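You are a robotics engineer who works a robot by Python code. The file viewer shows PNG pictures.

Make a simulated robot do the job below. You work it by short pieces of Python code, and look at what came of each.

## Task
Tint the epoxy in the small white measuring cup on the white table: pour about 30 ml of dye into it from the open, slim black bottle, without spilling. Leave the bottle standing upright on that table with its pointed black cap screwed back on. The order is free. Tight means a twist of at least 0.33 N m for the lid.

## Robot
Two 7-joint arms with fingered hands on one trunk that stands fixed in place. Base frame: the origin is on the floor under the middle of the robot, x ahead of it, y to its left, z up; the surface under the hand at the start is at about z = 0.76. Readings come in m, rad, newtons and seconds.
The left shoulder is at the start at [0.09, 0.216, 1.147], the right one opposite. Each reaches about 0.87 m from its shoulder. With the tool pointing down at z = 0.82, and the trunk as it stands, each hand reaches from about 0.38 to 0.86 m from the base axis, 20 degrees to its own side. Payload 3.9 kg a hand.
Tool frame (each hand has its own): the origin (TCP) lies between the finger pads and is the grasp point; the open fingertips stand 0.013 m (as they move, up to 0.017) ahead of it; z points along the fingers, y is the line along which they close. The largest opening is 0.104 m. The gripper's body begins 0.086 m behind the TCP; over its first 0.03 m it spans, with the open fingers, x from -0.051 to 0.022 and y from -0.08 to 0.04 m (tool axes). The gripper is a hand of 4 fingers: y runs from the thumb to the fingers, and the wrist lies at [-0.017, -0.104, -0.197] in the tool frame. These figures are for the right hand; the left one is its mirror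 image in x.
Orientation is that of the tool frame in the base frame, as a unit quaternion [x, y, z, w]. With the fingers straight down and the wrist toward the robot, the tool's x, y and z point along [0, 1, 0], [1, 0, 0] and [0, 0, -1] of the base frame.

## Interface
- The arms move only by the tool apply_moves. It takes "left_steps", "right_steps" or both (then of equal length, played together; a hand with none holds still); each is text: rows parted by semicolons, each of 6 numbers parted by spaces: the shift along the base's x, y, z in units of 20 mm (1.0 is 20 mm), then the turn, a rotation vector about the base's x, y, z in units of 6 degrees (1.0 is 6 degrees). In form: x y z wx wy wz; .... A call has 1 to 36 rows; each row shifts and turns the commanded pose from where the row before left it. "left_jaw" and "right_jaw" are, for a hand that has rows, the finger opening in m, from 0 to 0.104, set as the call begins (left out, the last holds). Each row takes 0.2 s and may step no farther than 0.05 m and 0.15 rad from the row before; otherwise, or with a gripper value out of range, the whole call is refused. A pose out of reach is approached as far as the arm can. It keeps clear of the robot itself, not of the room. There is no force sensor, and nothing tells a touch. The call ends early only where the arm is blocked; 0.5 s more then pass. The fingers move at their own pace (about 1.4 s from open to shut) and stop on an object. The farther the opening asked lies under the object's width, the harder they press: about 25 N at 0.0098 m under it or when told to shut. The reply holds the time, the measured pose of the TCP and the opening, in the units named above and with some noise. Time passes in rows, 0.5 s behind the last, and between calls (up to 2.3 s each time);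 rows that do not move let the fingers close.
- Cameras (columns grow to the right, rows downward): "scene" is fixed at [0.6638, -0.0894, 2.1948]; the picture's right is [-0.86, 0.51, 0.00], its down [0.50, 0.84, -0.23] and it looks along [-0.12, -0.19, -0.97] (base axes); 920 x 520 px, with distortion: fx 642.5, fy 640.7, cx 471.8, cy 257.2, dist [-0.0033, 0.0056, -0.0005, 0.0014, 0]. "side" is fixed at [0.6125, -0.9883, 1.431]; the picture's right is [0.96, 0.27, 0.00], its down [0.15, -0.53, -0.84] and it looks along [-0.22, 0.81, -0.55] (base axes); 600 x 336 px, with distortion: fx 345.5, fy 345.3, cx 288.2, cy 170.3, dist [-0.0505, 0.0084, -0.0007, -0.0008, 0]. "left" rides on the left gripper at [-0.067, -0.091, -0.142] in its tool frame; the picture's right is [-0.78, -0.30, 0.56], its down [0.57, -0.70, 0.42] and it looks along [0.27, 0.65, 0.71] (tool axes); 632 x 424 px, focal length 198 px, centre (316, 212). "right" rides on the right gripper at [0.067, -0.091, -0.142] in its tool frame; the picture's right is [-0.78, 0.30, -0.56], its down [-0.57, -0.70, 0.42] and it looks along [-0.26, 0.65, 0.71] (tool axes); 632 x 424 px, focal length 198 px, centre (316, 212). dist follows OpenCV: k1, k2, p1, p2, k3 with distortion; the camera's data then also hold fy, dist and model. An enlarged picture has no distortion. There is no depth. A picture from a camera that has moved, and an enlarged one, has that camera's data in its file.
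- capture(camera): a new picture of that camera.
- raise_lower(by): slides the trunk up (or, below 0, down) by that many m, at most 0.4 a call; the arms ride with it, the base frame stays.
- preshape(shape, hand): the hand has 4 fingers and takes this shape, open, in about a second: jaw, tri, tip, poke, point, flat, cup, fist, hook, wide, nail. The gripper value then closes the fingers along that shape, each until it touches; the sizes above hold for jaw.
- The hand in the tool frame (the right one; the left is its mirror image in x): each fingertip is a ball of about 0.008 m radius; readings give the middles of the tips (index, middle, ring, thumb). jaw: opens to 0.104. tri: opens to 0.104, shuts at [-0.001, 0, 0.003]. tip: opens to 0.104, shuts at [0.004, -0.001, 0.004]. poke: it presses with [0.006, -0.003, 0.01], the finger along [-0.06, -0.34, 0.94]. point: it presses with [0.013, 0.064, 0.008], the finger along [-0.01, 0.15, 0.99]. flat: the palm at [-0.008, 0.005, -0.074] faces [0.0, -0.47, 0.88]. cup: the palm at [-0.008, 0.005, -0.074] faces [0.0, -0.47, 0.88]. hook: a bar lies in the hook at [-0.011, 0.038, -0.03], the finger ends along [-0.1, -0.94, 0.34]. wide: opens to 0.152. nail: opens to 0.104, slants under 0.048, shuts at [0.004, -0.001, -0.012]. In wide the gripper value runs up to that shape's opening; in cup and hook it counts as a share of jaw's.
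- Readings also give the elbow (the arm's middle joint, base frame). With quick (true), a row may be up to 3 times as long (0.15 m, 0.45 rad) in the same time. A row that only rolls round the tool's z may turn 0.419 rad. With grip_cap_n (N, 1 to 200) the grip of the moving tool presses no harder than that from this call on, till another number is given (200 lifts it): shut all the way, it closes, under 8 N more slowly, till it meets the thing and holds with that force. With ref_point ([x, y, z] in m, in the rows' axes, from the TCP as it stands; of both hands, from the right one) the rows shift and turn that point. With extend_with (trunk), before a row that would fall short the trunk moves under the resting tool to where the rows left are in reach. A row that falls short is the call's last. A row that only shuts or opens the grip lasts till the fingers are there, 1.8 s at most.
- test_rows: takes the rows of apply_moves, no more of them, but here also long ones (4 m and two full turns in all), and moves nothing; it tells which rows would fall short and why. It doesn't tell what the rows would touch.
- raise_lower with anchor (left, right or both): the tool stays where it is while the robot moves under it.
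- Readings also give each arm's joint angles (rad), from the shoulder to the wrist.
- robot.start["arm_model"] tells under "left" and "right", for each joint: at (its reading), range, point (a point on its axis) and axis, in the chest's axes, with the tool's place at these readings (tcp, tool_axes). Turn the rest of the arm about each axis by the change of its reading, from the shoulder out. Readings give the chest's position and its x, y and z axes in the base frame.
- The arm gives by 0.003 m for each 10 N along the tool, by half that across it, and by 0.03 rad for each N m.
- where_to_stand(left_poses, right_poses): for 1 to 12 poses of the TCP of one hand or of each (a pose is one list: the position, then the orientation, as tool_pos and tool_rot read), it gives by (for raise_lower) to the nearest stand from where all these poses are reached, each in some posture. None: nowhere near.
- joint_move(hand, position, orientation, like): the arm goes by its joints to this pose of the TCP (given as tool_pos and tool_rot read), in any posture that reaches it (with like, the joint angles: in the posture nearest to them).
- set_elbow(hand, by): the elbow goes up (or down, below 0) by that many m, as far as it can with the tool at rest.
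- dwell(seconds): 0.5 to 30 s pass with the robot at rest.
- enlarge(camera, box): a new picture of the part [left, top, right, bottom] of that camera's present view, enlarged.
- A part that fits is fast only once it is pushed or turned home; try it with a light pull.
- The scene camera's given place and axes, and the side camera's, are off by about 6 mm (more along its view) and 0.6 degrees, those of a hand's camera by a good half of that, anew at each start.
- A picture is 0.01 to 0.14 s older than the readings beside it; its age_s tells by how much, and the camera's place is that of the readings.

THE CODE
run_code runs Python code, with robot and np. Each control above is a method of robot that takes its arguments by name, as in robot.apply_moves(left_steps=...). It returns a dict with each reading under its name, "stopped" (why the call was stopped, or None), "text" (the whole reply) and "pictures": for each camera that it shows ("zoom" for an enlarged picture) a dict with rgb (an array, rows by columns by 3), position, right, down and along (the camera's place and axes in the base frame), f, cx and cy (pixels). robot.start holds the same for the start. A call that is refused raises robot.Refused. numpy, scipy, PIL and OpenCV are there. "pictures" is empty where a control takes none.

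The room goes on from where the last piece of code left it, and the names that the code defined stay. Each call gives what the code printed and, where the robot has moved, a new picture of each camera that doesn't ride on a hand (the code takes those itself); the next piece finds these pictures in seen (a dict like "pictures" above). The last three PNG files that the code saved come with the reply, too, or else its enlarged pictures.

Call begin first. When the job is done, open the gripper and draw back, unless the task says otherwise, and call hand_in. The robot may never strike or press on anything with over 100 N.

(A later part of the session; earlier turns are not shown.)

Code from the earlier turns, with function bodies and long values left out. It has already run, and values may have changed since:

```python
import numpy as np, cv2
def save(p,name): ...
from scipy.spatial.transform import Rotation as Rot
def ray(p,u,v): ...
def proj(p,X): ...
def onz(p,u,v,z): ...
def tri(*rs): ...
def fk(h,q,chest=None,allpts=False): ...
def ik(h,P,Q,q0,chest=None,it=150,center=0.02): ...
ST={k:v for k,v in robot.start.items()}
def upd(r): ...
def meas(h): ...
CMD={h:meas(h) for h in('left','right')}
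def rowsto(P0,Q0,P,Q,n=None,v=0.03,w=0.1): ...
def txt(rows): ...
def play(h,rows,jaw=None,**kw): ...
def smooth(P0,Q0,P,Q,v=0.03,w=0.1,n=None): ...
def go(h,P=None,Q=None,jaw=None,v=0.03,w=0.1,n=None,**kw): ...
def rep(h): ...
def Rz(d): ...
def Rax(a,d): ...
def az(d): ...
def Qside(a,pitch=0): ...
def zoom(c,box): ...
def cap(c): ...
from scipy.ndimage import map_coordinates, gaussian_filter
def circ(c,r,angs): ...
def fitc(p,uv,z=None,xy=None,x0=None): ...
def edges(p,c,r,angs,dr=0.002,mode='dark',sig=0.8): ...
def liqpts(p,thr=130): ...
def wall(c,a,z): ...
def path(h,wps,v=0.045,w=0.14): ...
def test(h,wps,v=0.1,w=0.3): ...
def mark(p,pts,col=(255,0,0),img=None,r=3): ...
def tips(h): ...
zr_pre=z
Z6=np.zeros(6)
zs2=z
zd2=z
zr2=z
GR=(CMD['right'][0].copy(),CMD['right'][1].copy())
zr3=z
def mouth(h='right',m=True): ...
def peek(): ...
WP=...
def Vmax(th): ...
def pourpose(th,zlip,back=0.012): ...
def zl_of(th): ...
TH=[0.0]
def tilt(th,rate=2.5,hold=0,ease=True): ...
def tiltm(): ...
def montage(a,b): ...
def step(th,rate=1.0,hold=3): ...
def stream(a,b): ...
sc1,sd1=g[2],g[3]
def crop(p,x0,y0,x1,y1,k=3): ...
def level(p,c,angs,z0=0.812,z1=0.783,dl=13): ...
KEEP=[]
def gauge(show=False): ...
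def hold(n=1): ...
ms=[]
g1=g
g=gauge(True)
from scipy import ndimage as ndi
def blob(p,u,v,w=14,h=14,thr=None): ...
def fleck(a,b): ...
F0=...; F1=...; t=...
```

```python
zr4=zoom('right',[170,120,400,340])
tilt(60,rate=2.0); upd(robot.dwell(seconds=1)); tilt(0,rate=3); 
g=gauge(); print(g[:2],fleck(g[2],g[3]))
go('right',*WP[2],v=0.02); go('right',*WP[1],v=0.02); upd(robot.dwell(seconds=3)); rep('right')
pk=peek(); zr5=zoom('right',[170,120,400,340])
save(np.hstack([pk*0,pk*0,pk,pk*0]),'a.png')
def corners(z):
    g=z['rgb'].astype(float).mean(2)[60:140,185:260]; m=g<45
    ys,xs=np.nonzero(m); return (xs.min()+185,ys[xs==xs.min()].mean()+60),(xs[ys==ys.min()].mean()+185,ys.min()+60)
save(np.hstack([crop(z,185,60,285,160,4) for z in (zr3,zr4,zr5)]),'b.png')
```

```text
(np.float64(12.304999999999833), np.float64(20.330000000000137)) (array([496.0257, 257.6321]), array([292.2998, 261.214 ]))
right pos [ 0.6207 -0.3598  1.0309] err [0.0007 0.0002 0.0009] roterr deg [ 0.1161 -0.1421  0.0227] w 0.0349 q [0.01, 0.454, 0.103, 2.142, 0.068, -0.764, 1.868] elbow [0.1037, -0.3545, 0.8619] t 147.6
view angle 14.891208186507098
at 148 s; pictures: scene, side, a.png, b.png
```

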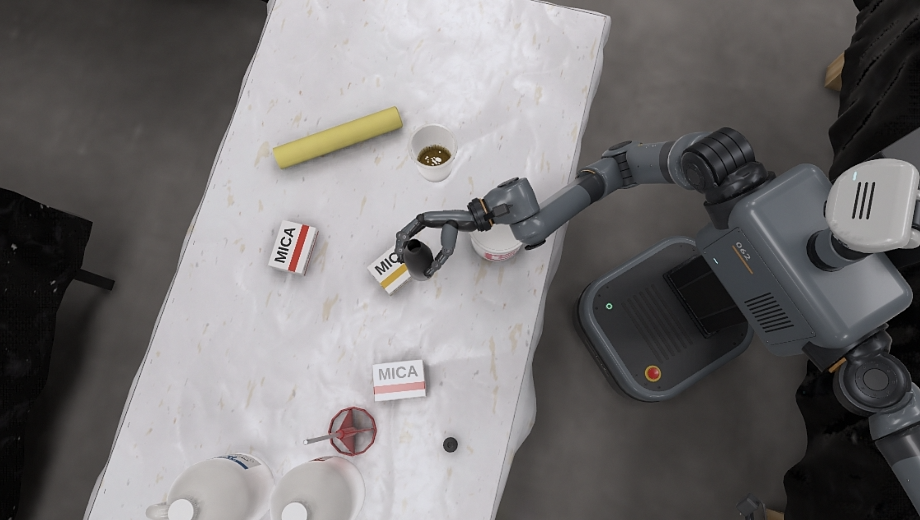

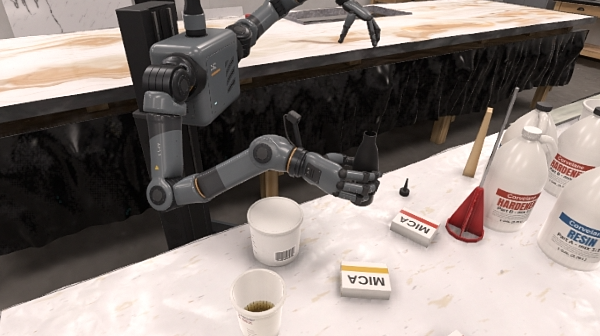

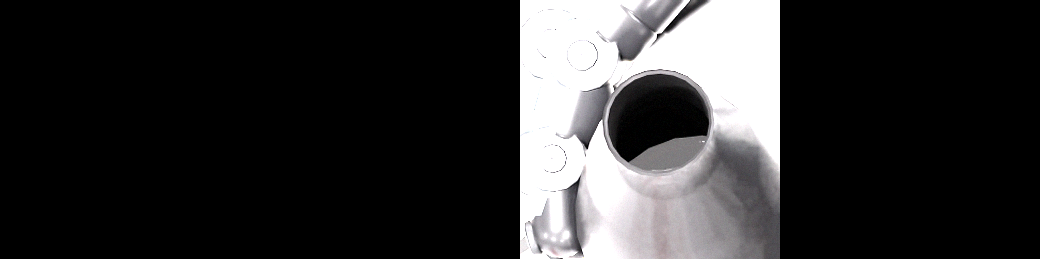

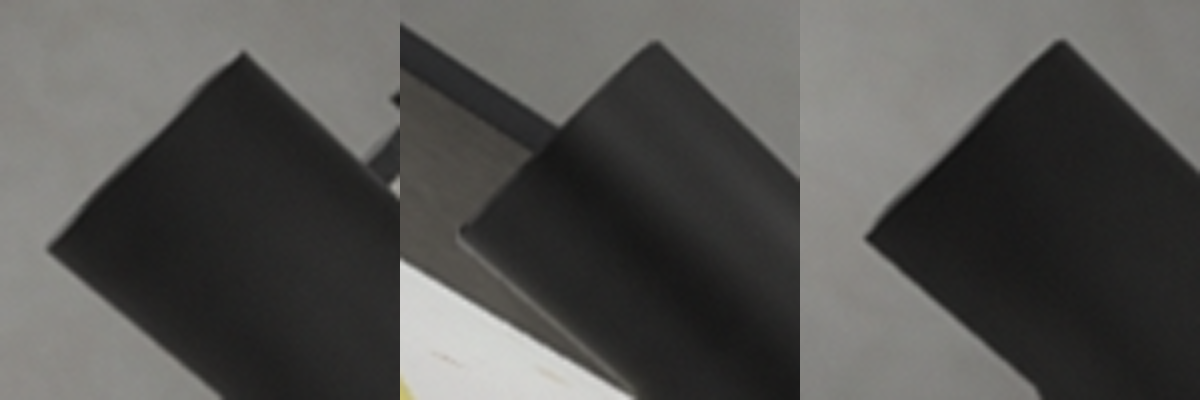

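```python
def edge1(p,a,b,n=81):
    g=gaussian_filter(p['rgb'].astype(float).mean(2),0.6); uv=np.linspace(a,b,n)
    s=map_coordinates(g,[uv[:,1],uv[:,0]],order=1); d=np.abs(np.gradient(s)); i=d.argmax(); w=np.clip(d-0.5*d[i],0,None); w[:max(0,i-10)]=0; w[i+11:]=0
    return (w@np.linspace(0,1,n))/w.sum()*np.linalg.norm(np.array(b)-a)
segs={'neckL':((206,146),(220,132)),'neckR':((252,96),(266,82)),'top':((212,88),(228,104)),'shL':((272,244),(288,228)),'bodyL':((322,296),(338,280)),'baseL':((425,372),(439,358)),'base':((500,355),(516,371)),'baseR':((518,318),(536,318))}
for k,(a,b) in segs.items(): print(k,[round(edge1(z,np.array(a,float),np.array(b,float)),2) for z in (zr_pre,zr2,zr3,zr4,zr5)])
ov=np.dstack([zr3['rgb'].mean(2),zr5['rgb'].mean(2),zr5['rgb'].mean(2)]).astype(np.uint8)
for k,(a,b) in segs.items(): cv2.line(ov,a,b,(255,255,0),1)
save(cv2.resize(ov[50:400,170:560],None,fx=2.5,fy=2.5),'a.png'); print(zr3['f'],zr5['f'],ST['right_fingertips'])
```

```text
neckL [np.float64(7.95), np.float64(9.09), np.float64(12.03), np.float64(7.83), np.float64(16.53)]
neckR [np.float64(7.82), np.float64(9.64), np.float64(12.66), np.float64(16.44), np.float64(17.76)]
top [np.float64(12.14), np.float64(11.8), np.float64(11.98), np.float64(12.12), np.float64(13.46)]
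shL [np.float64(17.77), np.float64(17.93), np.float64(19.47), np.float64(21.43), np.float64(21.45)]
bodyL [np.float64(18.13), np.float64(17.31), np.float64(18.09), np.float64(18.68), np.float64(19.25)]
baseL [np.float64(7.51), np.float64(16.0), np.float64(15.31), np.float64(13.53), np.float64(14.37)]
base [np.float64(8.26), np.float64(12.87), np.float64(12.83), np.float64(16.32), np.float64(16.14)]
baseR [np.float64(6.56), np.float64(9.5), np.float64(12.9), np.float64(10.76), np.float64(11.22)]
382.6 382.6 [[0.0087, 0.0247, 0.0037], [-0.0108, 0.0261, 0.0035], [-0.032, 0.0295, 0.0001], [0.0004, -0.0303, 0.0034]]
at 148 s; pictures: a.png
```

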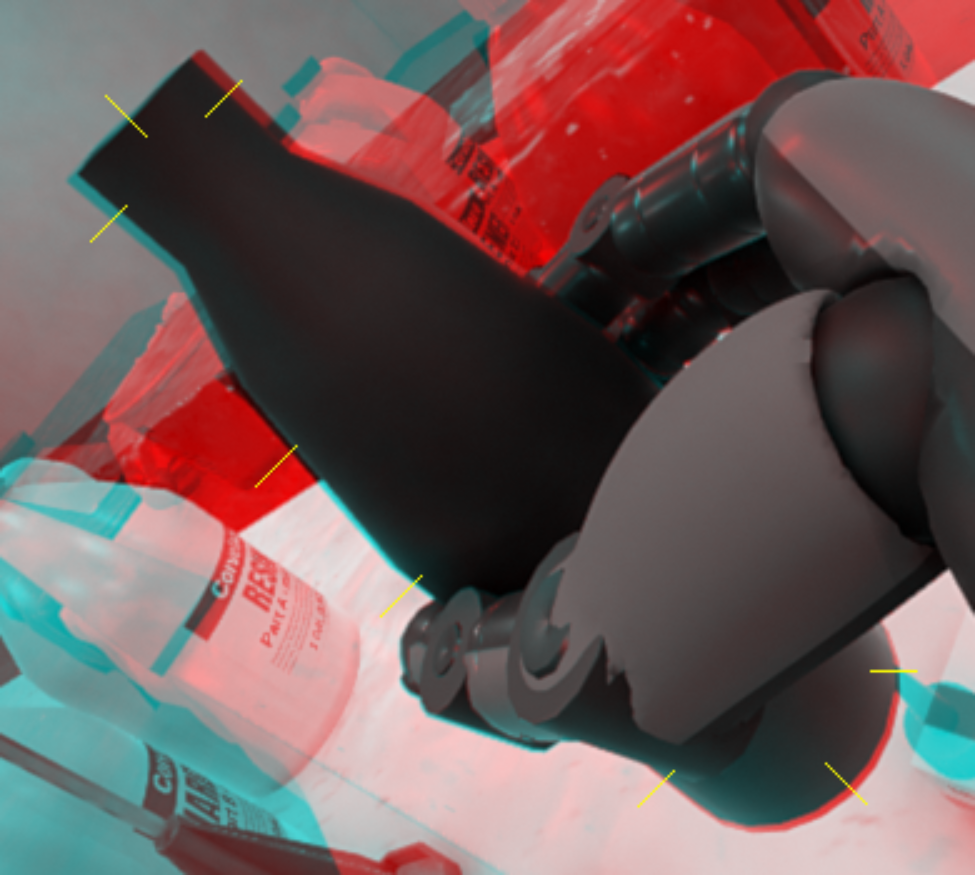

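```python
go('right',*WP[2],v=0.02); go('right',*pourpose(0,1.12),v=0.02); TH[0]=0
tilt(60,rate=3); tilt(80,rate=1.5,hold=3); rep('right')
def fl(g):
    s,d=fleck(g[2],g[3]); 
    if s is None or d is None: return np.nan
    return ((257.637-s[1])*0.785+(261.19-d[1])*0.585)/2*5.35
n0=len(KEEP); ms=[]
g=step(87.3,rate=1.2,hold=2); print(fl(g))
for th in (87.8,88.2,88.2,88.5,88.5,88.8):
    if np.nanmean(g[:2])>23.5 or fl(g)>7.5: break
    g=step(th,hold=2) if th!=TH[0] else hold(3); print(fl(g))
    ms.append(montage(g[2],g[3]))
tilt(81,rate=2.5,hold=5); g=hold(5); upd(robot.dwell(seconds=3)); g=gauge(True); print(g[:2],fl(g)); ms.append(montage(g[2],g[3]))
save(np.vstack(ms[-2:]),'b.png')
t=[k[2]['rgb'][120:375,310:600] for k in KEEP[n0:]]; t+=[t[0]*0]*(10-len(t)); save(np.vstack([np.hstack(t[:5]),np.hstack(t[5:10])]),'c.png')
```

```text
right pos [ 0.3838 -0.6798  0.9096] err [-0.0002  0.0014  0.001 ] roterr deg [ 0.052  -0.0643 -0.1746] w 0.0342 q [-0.67, 0.726, 0.476, 2.002, -0.298, -0.703, 1.33] elbow [-0.081, -0.4121, 0.9588] t 165.2
t 167.7 th 87.30 meas 87.38  ml 12.8 20.3
0.0026810748245299863
t 168.7 th 87.80 meas 87.73  ml 12.8 20.3
-0.025001942681880093
t 169.6 th 88.20 meas 88.30  ml 12.8 20.3
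0.006865354942081986
t 171.2 th 88.20 meas 88.30  ml 12.8 20.3
0.007149279238386917
t 172.7 th 88.50 meas 88.30  ml 12.8 20.3
-0.001119495042645788
t 174.1 th 88.50 meas 88.30  ml 13.4 20.3
0.0017676711785735715
t 174.8 th 88.80 meas 88.81  ml 12.8 19.8
-0.002578929471536327
t 178.8 th 81.00 meas 81.22  ml 13.1 20.3
[ 2.1  1.9  1.7  2.2  2.1  2.2  1.6  2.   1.3  2.7  2.7  2.5  3.2  2.7
  2.6  2.4  2.6  2.7  2.5  2.5  2.4  2.5  3.8  2.8  1.2  2.4  2.4  2.4
  2.3  2.5  2.4  2.   2.   1.8  1.3  0.  -3.6 -0.5  2.   1.5  2.3 -5.3
 -4.5 -3.2 -2.4 -1.4 -0.2  0.9  1.6  1.8  2.4  2.5  2.9  3.5  2.9  3.1
  3.1  3.4  2.9  2.8  2.8  2.8  2.9  2.8  3.4  2.9  3.   2.6  2.9  2.7] [4.2 4.3 4.4 4.7 5.  5.  4.8 4.6 4.7 4.4 4.6 4.3 4.3 4.2 4.2 4.  3.6 3.5
 3.5 3.2 3.3 3.6 3.6 3.6 3.3 3.5 3.5 3.4 3.2 3.4 3.5 3.6 3.9 3.6 3.7 3.5
 3.6 3.4 3.7 3.6 3.7 3.8 3.8 3.8 3.9 4.  3.9 3.7 3.8 3.9 4.  4.  3.8 3.8
 3.8 4.  3.6 3.6]
(np.float64(12.840000000000368), np.float64(20.32999999999984)) 4.982947057398896
at 182 s; pictures: scene, side, b.png, c.png
```

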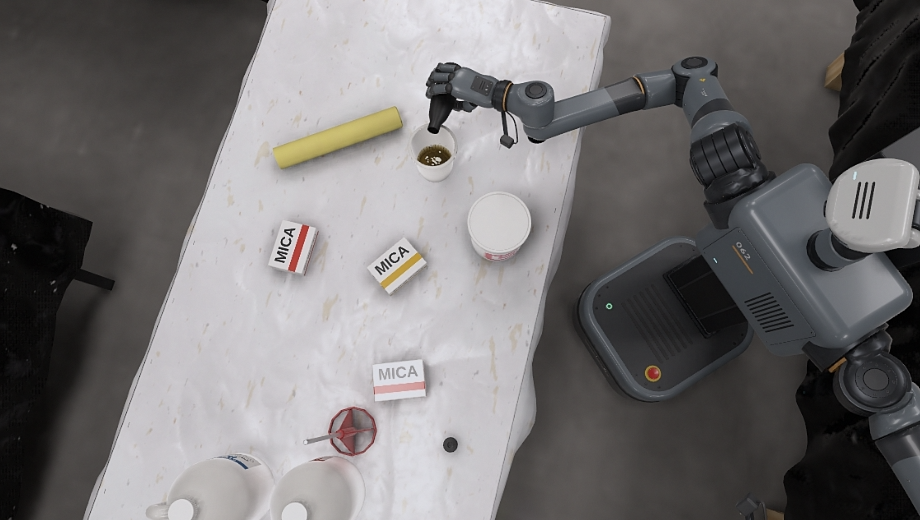

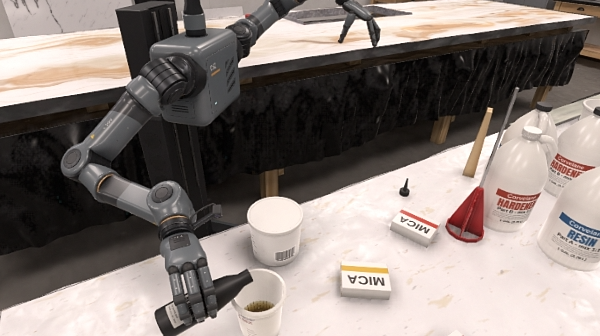

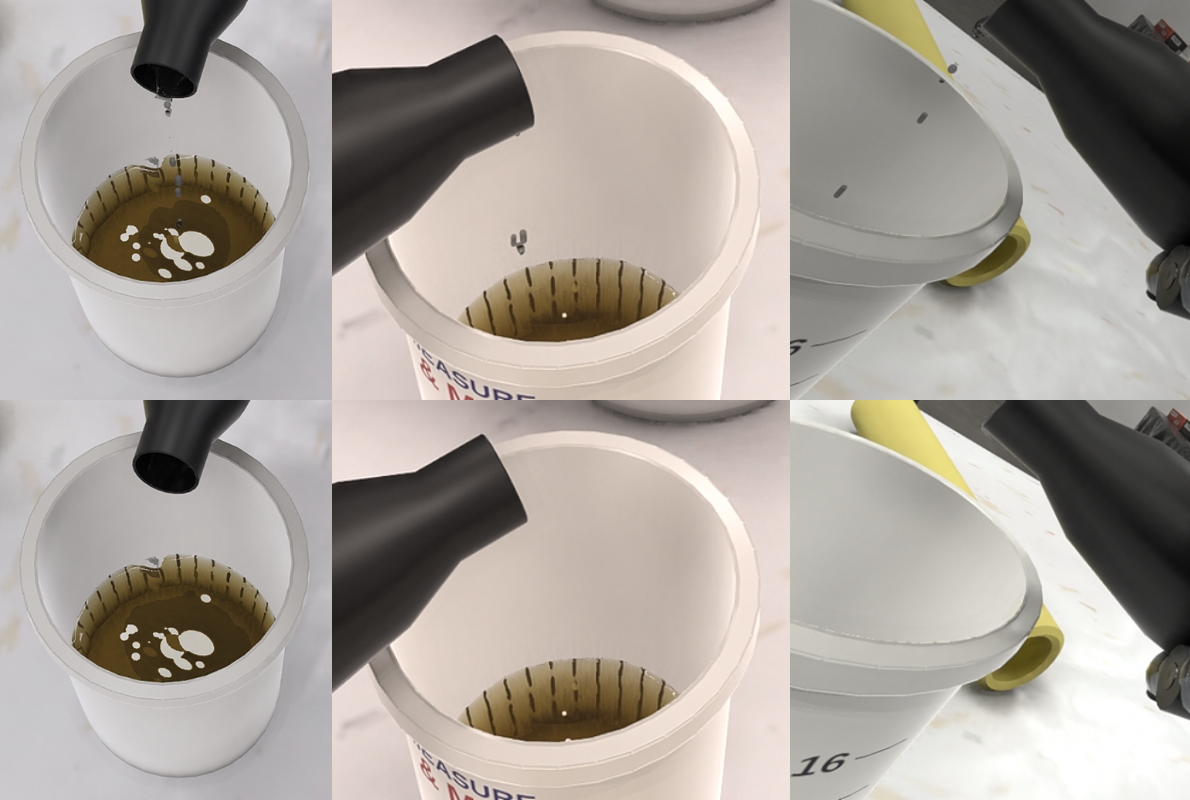

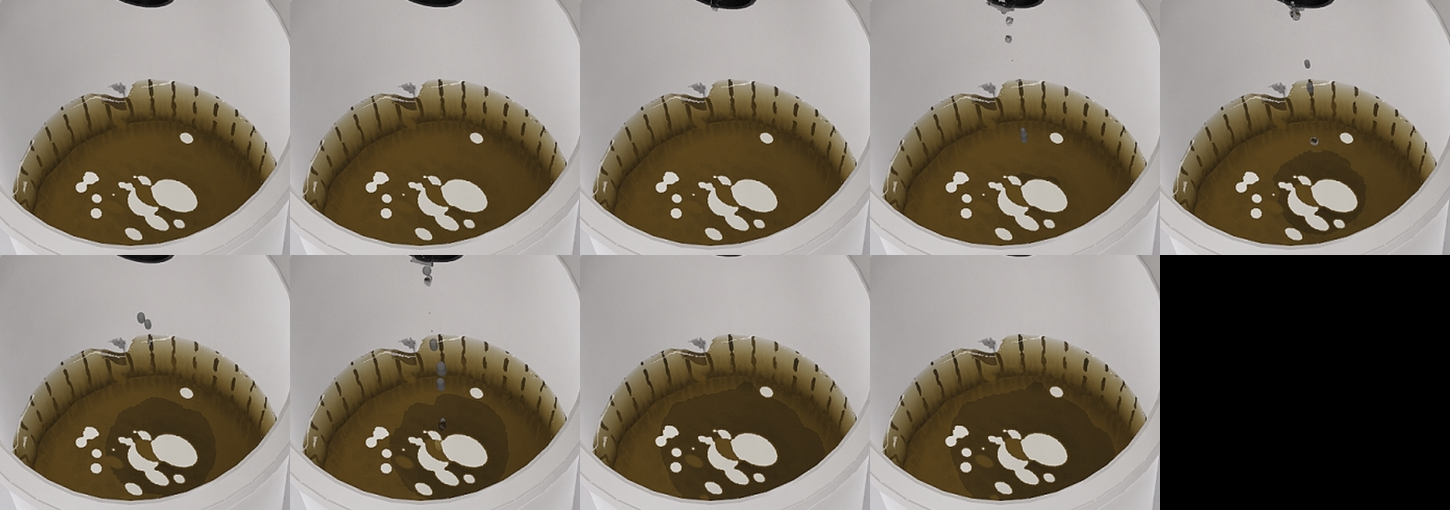

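```python
n0=len(KEEP); ms=[]
g=step(88.8,rate=1.2,hold=2); print(fl(g))
for th in (89.2,89.2,89.5,89.5):
    if np.nanmean(g[:2])>25.5: break
    g=step(th,hold=2) if th!=TH[0] else hold(3); print(fl(g))
    ms.append(montage(g[2],g[3]))
tilt(82,rate=2.5,hold=5); g=hold(5); upd(robot.dwell(seconds=3)); g=gauge(True); print(g[:2],fl(g)); ms.append(montage(g[2],g[3]))
save(np.vstack(ms[-2:]),'b.png')
t=[k[2]['rgb'][120:375,310:600] for k in KEEP[n0:]]; t+=[t[0]*0]*(8-len(t)); save(np.vstack([np.hstack(t[:4]),np.hstack(t[4:8])]),'c.png'); rep('right')
```

```text
t 184.5 th 88.80 meas 88.55  ml 12.8 20.3
4.999483636282857
t 186.0 th 89.20 meas 88.89  ml 13.1 20.3
nan
t 187.7 th 89.20 meas 88.89  ml 13.1 20.3
nan
t 189.2 th 89.50 meas 89.53  ml 12.8 20.1
nan
t 190.8 th 89.50 meas 89.44  ml 22.5 27.3
14.2296237416179
t 194.9 th 82.00 meas 81.94  ml 22.5 30.2
[ 3.9  3.9  3.8  4.1  3.9  4.   3.5  3.9  4.1  4.4  4.9  4.5  5.1  4.3
  4.1  3.6  0.7 -2.7  0.5  3.3  4.   4.4  5.9  4.5  4.7  5.   4.4  4.3
  4.1  3.9  4.   4.3  4.1  4.2  4.4  4.   4.5  4.6  4.6  4.6  4.5  3.9
 -2.5 -1.3 -0.5  0.4  1.5  2.5  3.5  3.7  4.4  4.3  4.   4.5  4.3  4.6
  4.6  4.6  4.3  4.5  4.3  4.2  4.4  4.2  4.8  4.3  4.6  4.2  4.2  4. ] [5.8 6.  5.9 6.  6.4 6.  6.2 6.  6.1 6.2 6.2 6.  6.  6.  6.  6.1 5.9 5.7
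 5.5 5.4 5.2 5.5 5.6 5.8 5.5 5.8 5.8 5.8 5.4 5.7 6.1 5.9 5.9 5.9 5.9 6.
 5.8 5.3 5.6 5.4 5.3 5.2 5.2 5.4 5.3 5.2 4.6 4.5 4.8 4.6 4.8 4.8 4.6 4.6
 4.7 4.8 4.3 4.4]
(np.float64(22.4699999999999), np.float64(30.495000000000203)) 14.224747470146168
right pos [ 0.3849 -0.6805  0.9122] err [0.0012 0.001  0.001 ] roterr deg [ 0.0661 -0.0087 -0.1311] w 0.0346 q [-0.677, 0.74, 0.476, 2.007, -0.302, -0.719, 1.314] elbow [-0.0821, -0.4122, 0.9602] t 197.9
at 198 s; pictures: scene, side, b.png, c.png
```

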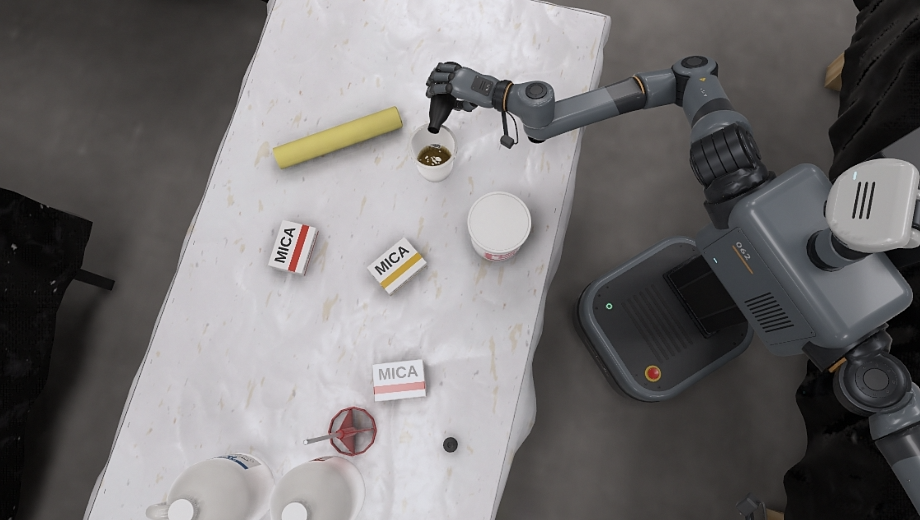

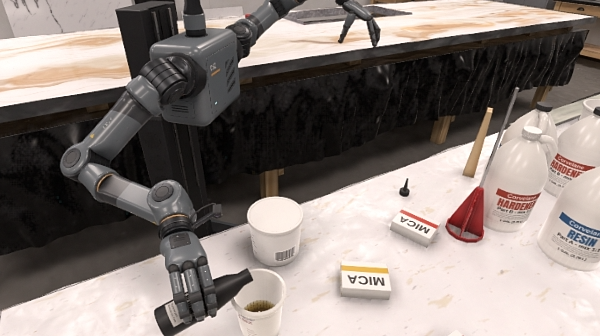

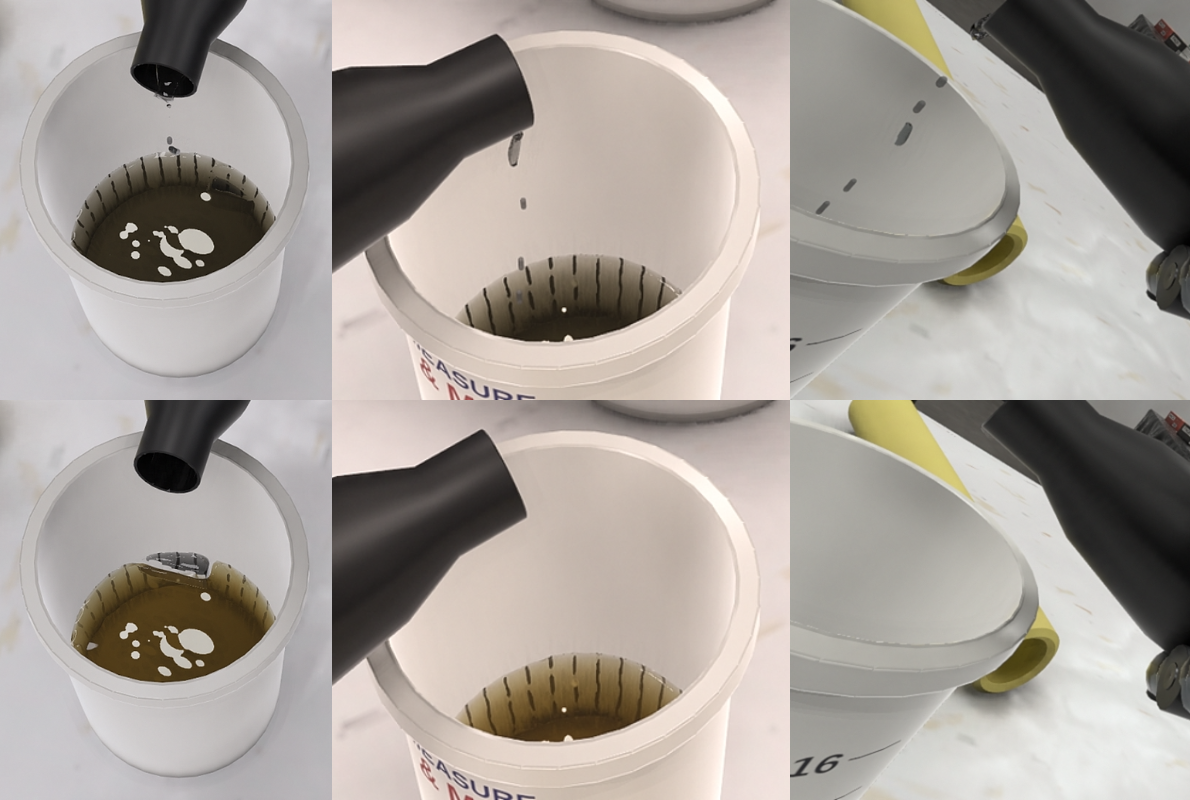

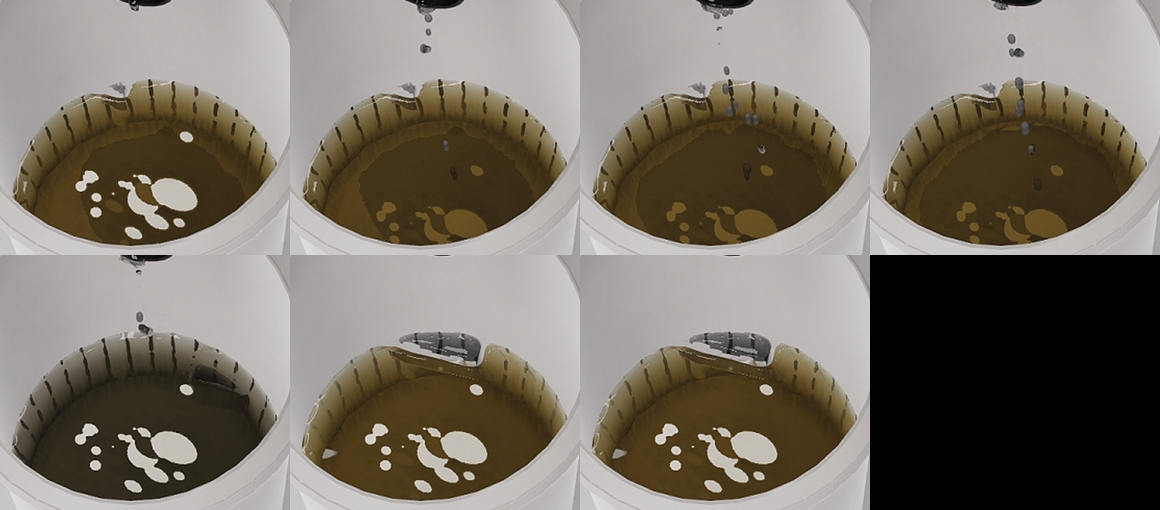

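```python
tilt(60,rate=2.0); upd(robot.dwell(seconds=1.5)); tilt(0,rate=3)
go('right',*WP[2],v=0.02); go('right',*WP[1],v=0.02); upd(robot.dwell(seconds=2)); rep('right')
pk2=peek(); zr6=zoom('right',[170,120,400,340])
for k,(a,b) in segs.items(): print(k,[float(round(edge1(z,np.array(a,float),np.array(b,float)),2)) for z in (zr2,zr3,zr5,zr6)])
save(np.hstack([pk,pk2]),'a.png')
save(zoom('scene',[360,90,520,210]),'b.png'); save(zr6,'c.png')
```

```text
right pos [ 0.6214 -0.3592  1.0306] err [0.0014 0.0008 0.0006] roterr deg [ 0.1025 -0.1458 -0.1333] w 0.0346 q [0.01, 0.461, 0.101, 2.143, 0.065, -0.766, 1.876] elbow [0.1033, -0.353, 0.866] t 217.5
view angle 14.836410091727203
neckL [9.09, 12.03, 16.53, 19.5]
neckR [9.64, 12.66, 17.76, 10.23]
top [11.8, 11.98, 13.46, 14.88]
shL [17.93, 19.47, 21.45, 16.26]
bodyL [17.31, 18.09, 19.25, 20.27]
baseL [16.0, 15.31, 14.37, 12.01]
base [12.87, 12.83, 16.14, 17.24]
baseR [9.5, 12.9, 11.22, 10.41]
at 218 s; pictures: scene, side, a.png, b.png, c.png
```

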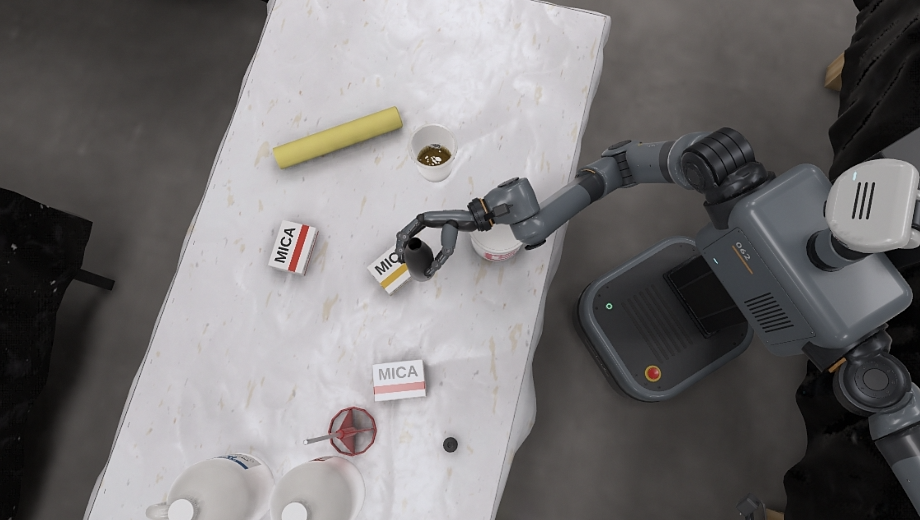

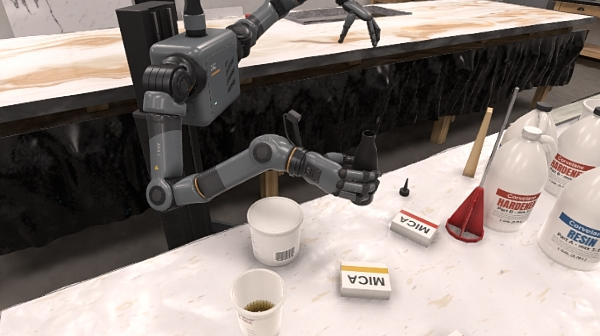

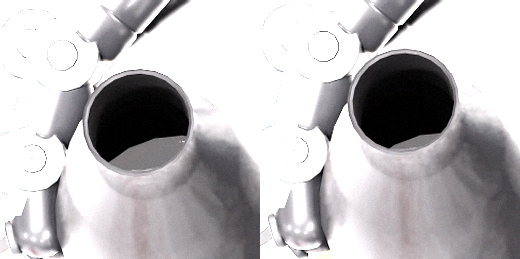

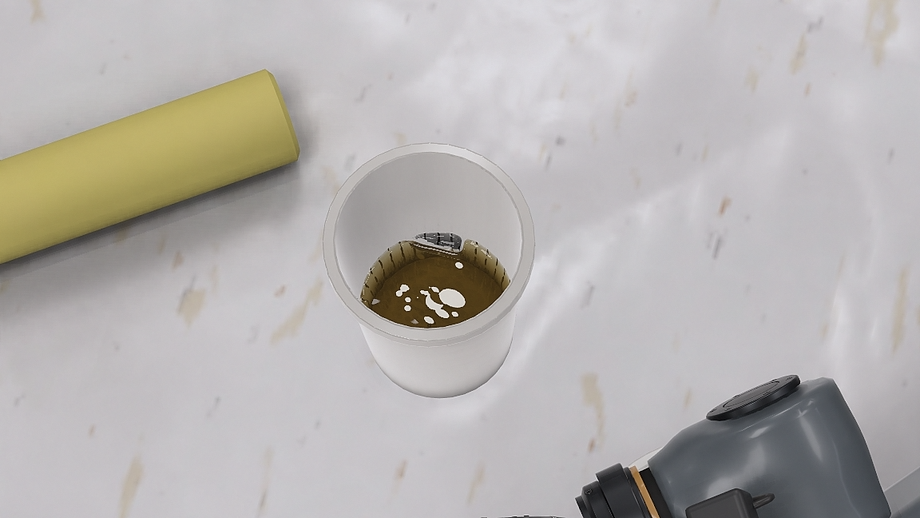

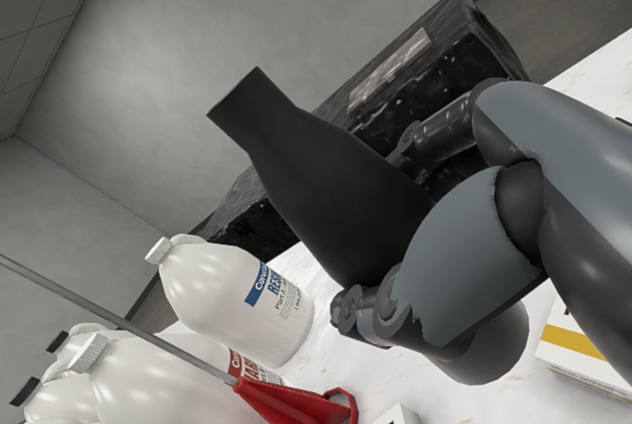

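```python
go('right',*WP[0],v=0.025); go('right',GR[0]+[0.01,-0.03,0.12],GR[1],v=0.025); go('right',GR[0]+[0,0,0.015],GR[1],v=0.018); rep('right')
zs7=zoom('scene',[450,385,550,460]); zd7=zoom('side',[330,130,420,205]); zr7=zoom('right',[170,120,400,340])
save(np.hstack([zs2['rgb'][150:450,280:640],zs7['rgb'][150:450,280:640]]),'a.png')
save(np.hstack([crop(zd2,220,0,400,300,2),crop(zd7,220,0,400,300,2)]),'b.png')
save(np.hstack([zr2['rgb'][:,150:580],zr7['rgb'][:,150:580]]),'c.png')
```

```text
right pos [ 0.6413 -0.0047  0.8484] err [0.0005 0.001  0.0004] roterr deg [-0.0479 -0.0112 -0.2045] w 0.0346 q [0.091, 0.068, -0.456, 1.634, -0.272, -0.267, 1.841] elbow [0.1259, -0.2279, 0.8354] t 225.1
at 225 s; pictures: scene, side, a.png, b.png, c.png
```

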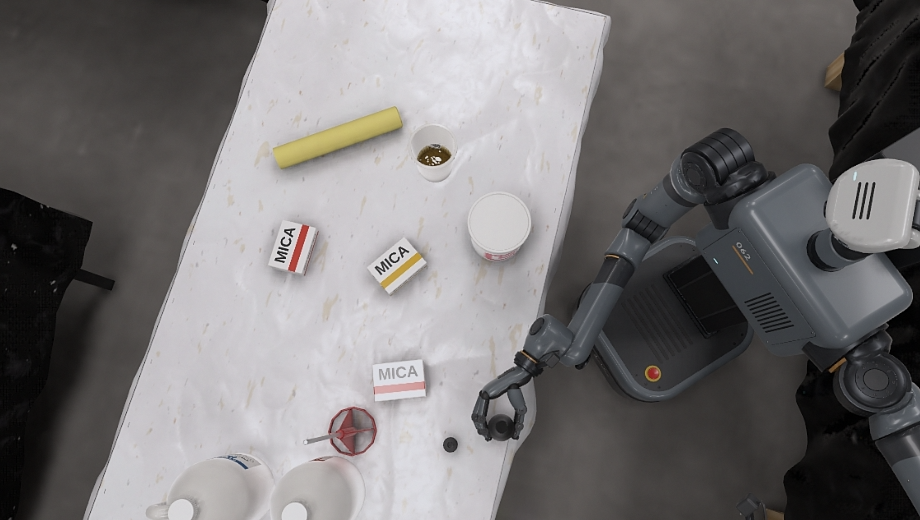

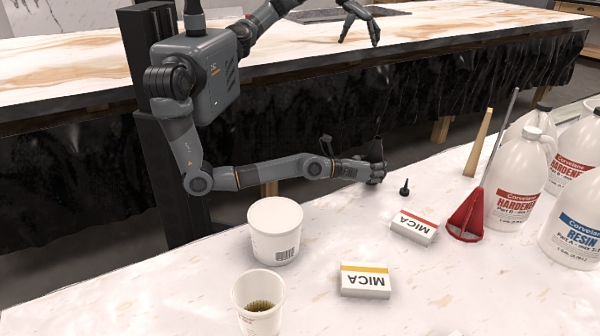

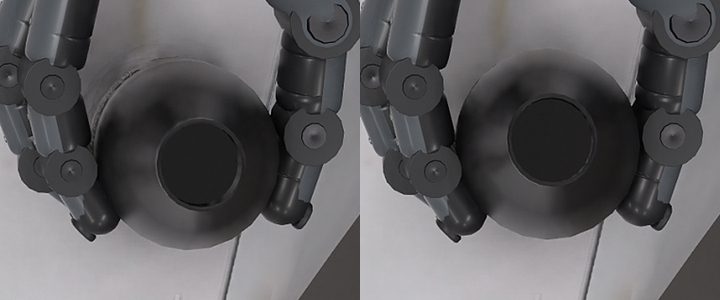

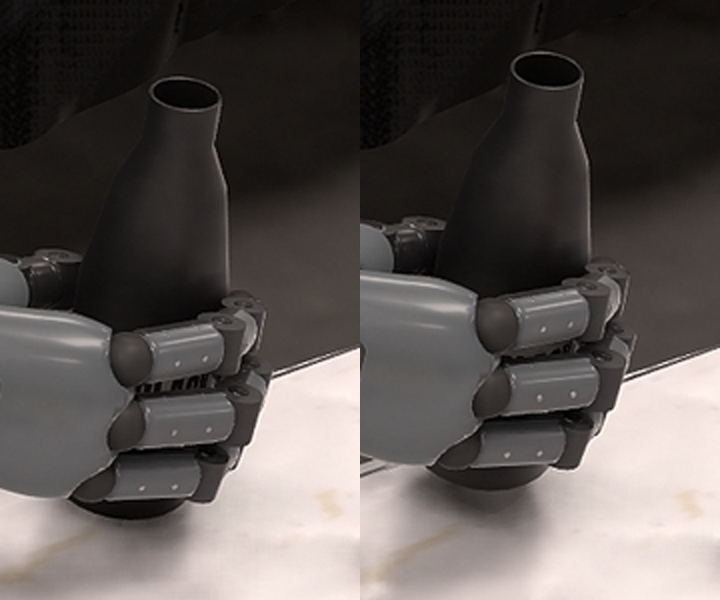

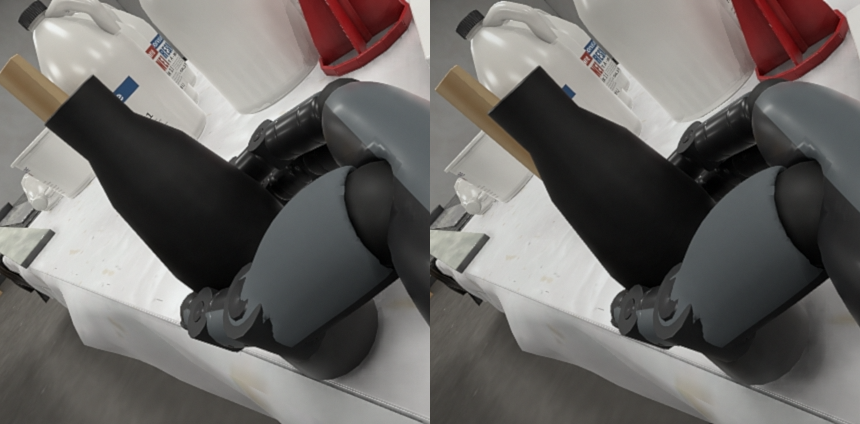

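```python
Pm,Qm=meas('right'); a_=np.array([0.017,-0.056,1]); a_/=np.linalg.norm(a_)
MOUTH=Qm.T@(np.array([0.6339,-0.022,0.940])-Pm); AX=Qm.T@a_; print(MOUTH,AX)
def align(a,b):
    c=np.cross(a,b); return Rot.from_rotvec(c/np.linalg.norm(c)*np.arctan2(np.linalg.norm(c),a@b)).as_matrix()
Qp=align(CMD['right'][1]@AX,np.array([0,0,1.]))@CMD['right'][1]
B1=np.array([0.647,-0.024]); off=Pm-CMD['right'][0]
go('right',np.r_[B1,0.933]-Qp@MOUTH-off,Qp,n=8); rep('right'); print(mouth())
zs8=zoom('scene',[450,385,550,460]); zd8=zoom('side',[330,130,420,205]); zr8=zoom('right',[170,120,400,340])
save(zs8,'a.png'); save(zd8,'b.png'); save(zr8,'c.png')
```

```text
[ 0.0869  0.0024 -0.0344] [ 0.9761  0.0434 -0.2131]
right pos [ 0.6564 -0.0111  0.8414] err [0.001  0.0017 0.0011] roterr deg [ 0.1718 -0.1093 -0.1555] w 0.0346 q [0.134, 0.08, -0.438, 1.571, -0.276, -0.241, 1.815] elbow [0.1374, -0.2342, 0.8388] t 227.0
(array([ 0.6473, -0.0235,  0.9336]), array([-0.0019, -0.003 ,  1.    ]))
at 227 s; pictures: scene, side, a.png, b.png, c.png
```

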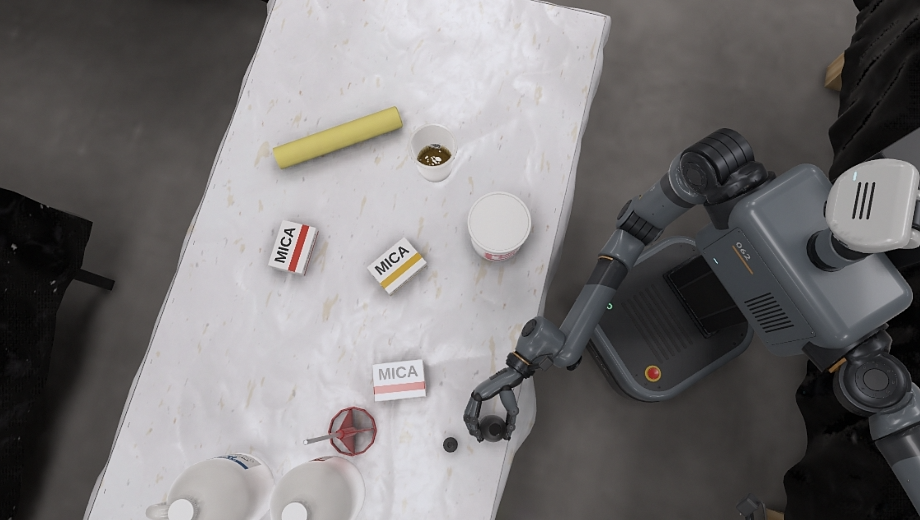

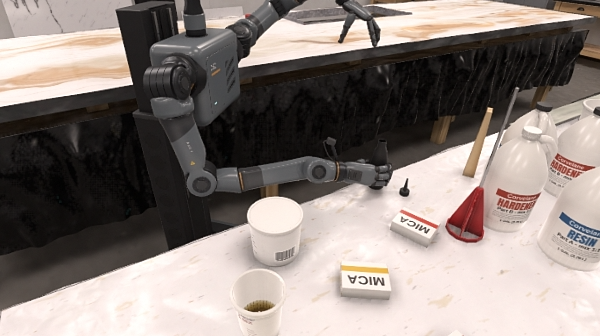

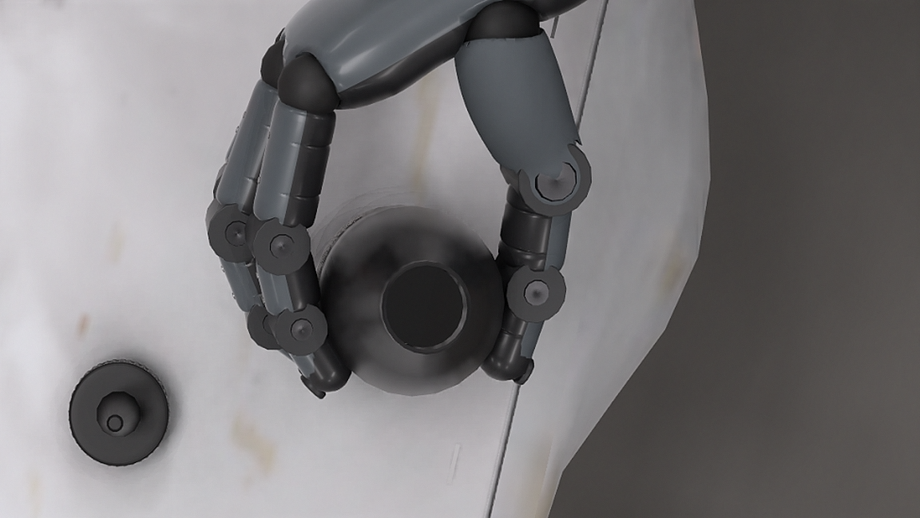

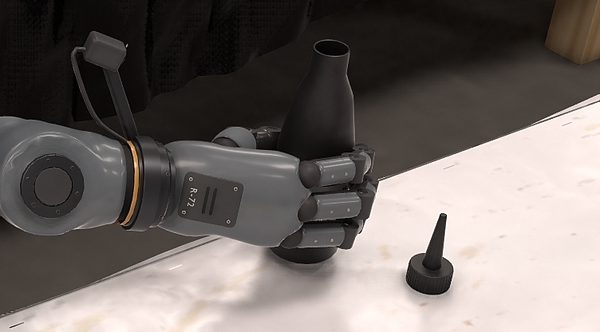

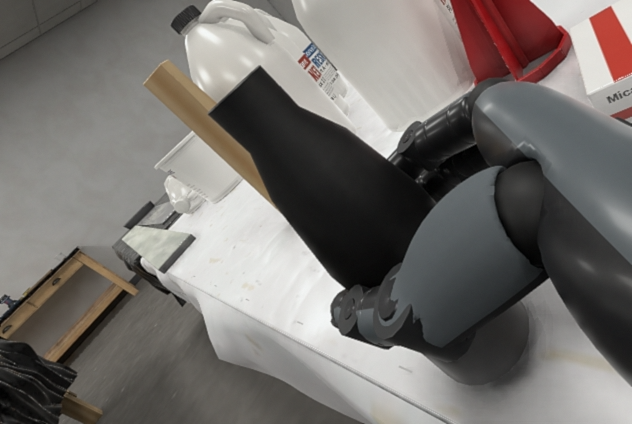

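```python
go('right',CMD['right'][0]+[0,0,-0.0072],n=6); rep('right'); print(mouth())
play('right',[Z6]*3,jaw=0.0,grip_cap_n=4); rep('right')
play('right',[Z6]*4,jaw=0.06); play('right',[Z6]*3,jaw=0.085); rep('right')
zs9=zoom('scene',[450,385,550,460]); zd9=zoom('side',[330,130,420,205]); zr9=zoom('right',[170,120,400,340])
save(zs9,'a.png'); save(zd9,'b.png'); save(zr9,'c.png')
```

```text
right pos [ 0.6561 -0.012   0.8348] err [0.0007 0.0008 0.0017] roterr deg [ 0.1718 -0.1093 -0.1555] w 0.0346 q [0.129, 0.072, -0.433, 1.555, -0.278, -0.223, 1.808] elbow [0.1366, -0.2273, 0.8425] t 228.7
(array([ 0.647 , -0.0244,  0.927 ]), array([-0.0019, -0.003 ,  1.    ]))
right pos [ 0.6559 -0.0122  0.8349] err [0.0005 0.0006 0.0018] roterr deg [ 0.1374 -0.0461 -0.2014] w 0.0354 q [0.129, 0.072, -0.435, 1.555, -0.278, -0.225, 1.81] elbow [0.1324, -0.23, 0.8363] t 229.7
right pos [ 0.656  -0.0121  0.8354] err [0.0006 0.0007 0.0023] roterr deg [ 0.1718 -0.1093 -0.1555] w 0.0853 q [0.129, 0.07, -0.433, 1.553, -0.278, -0.223, 1.808] elbow [0.1322, -0.2306, 0.837] t 232.6
at 233 s; pictures: scene, side, a.png, b.png, c.png
```

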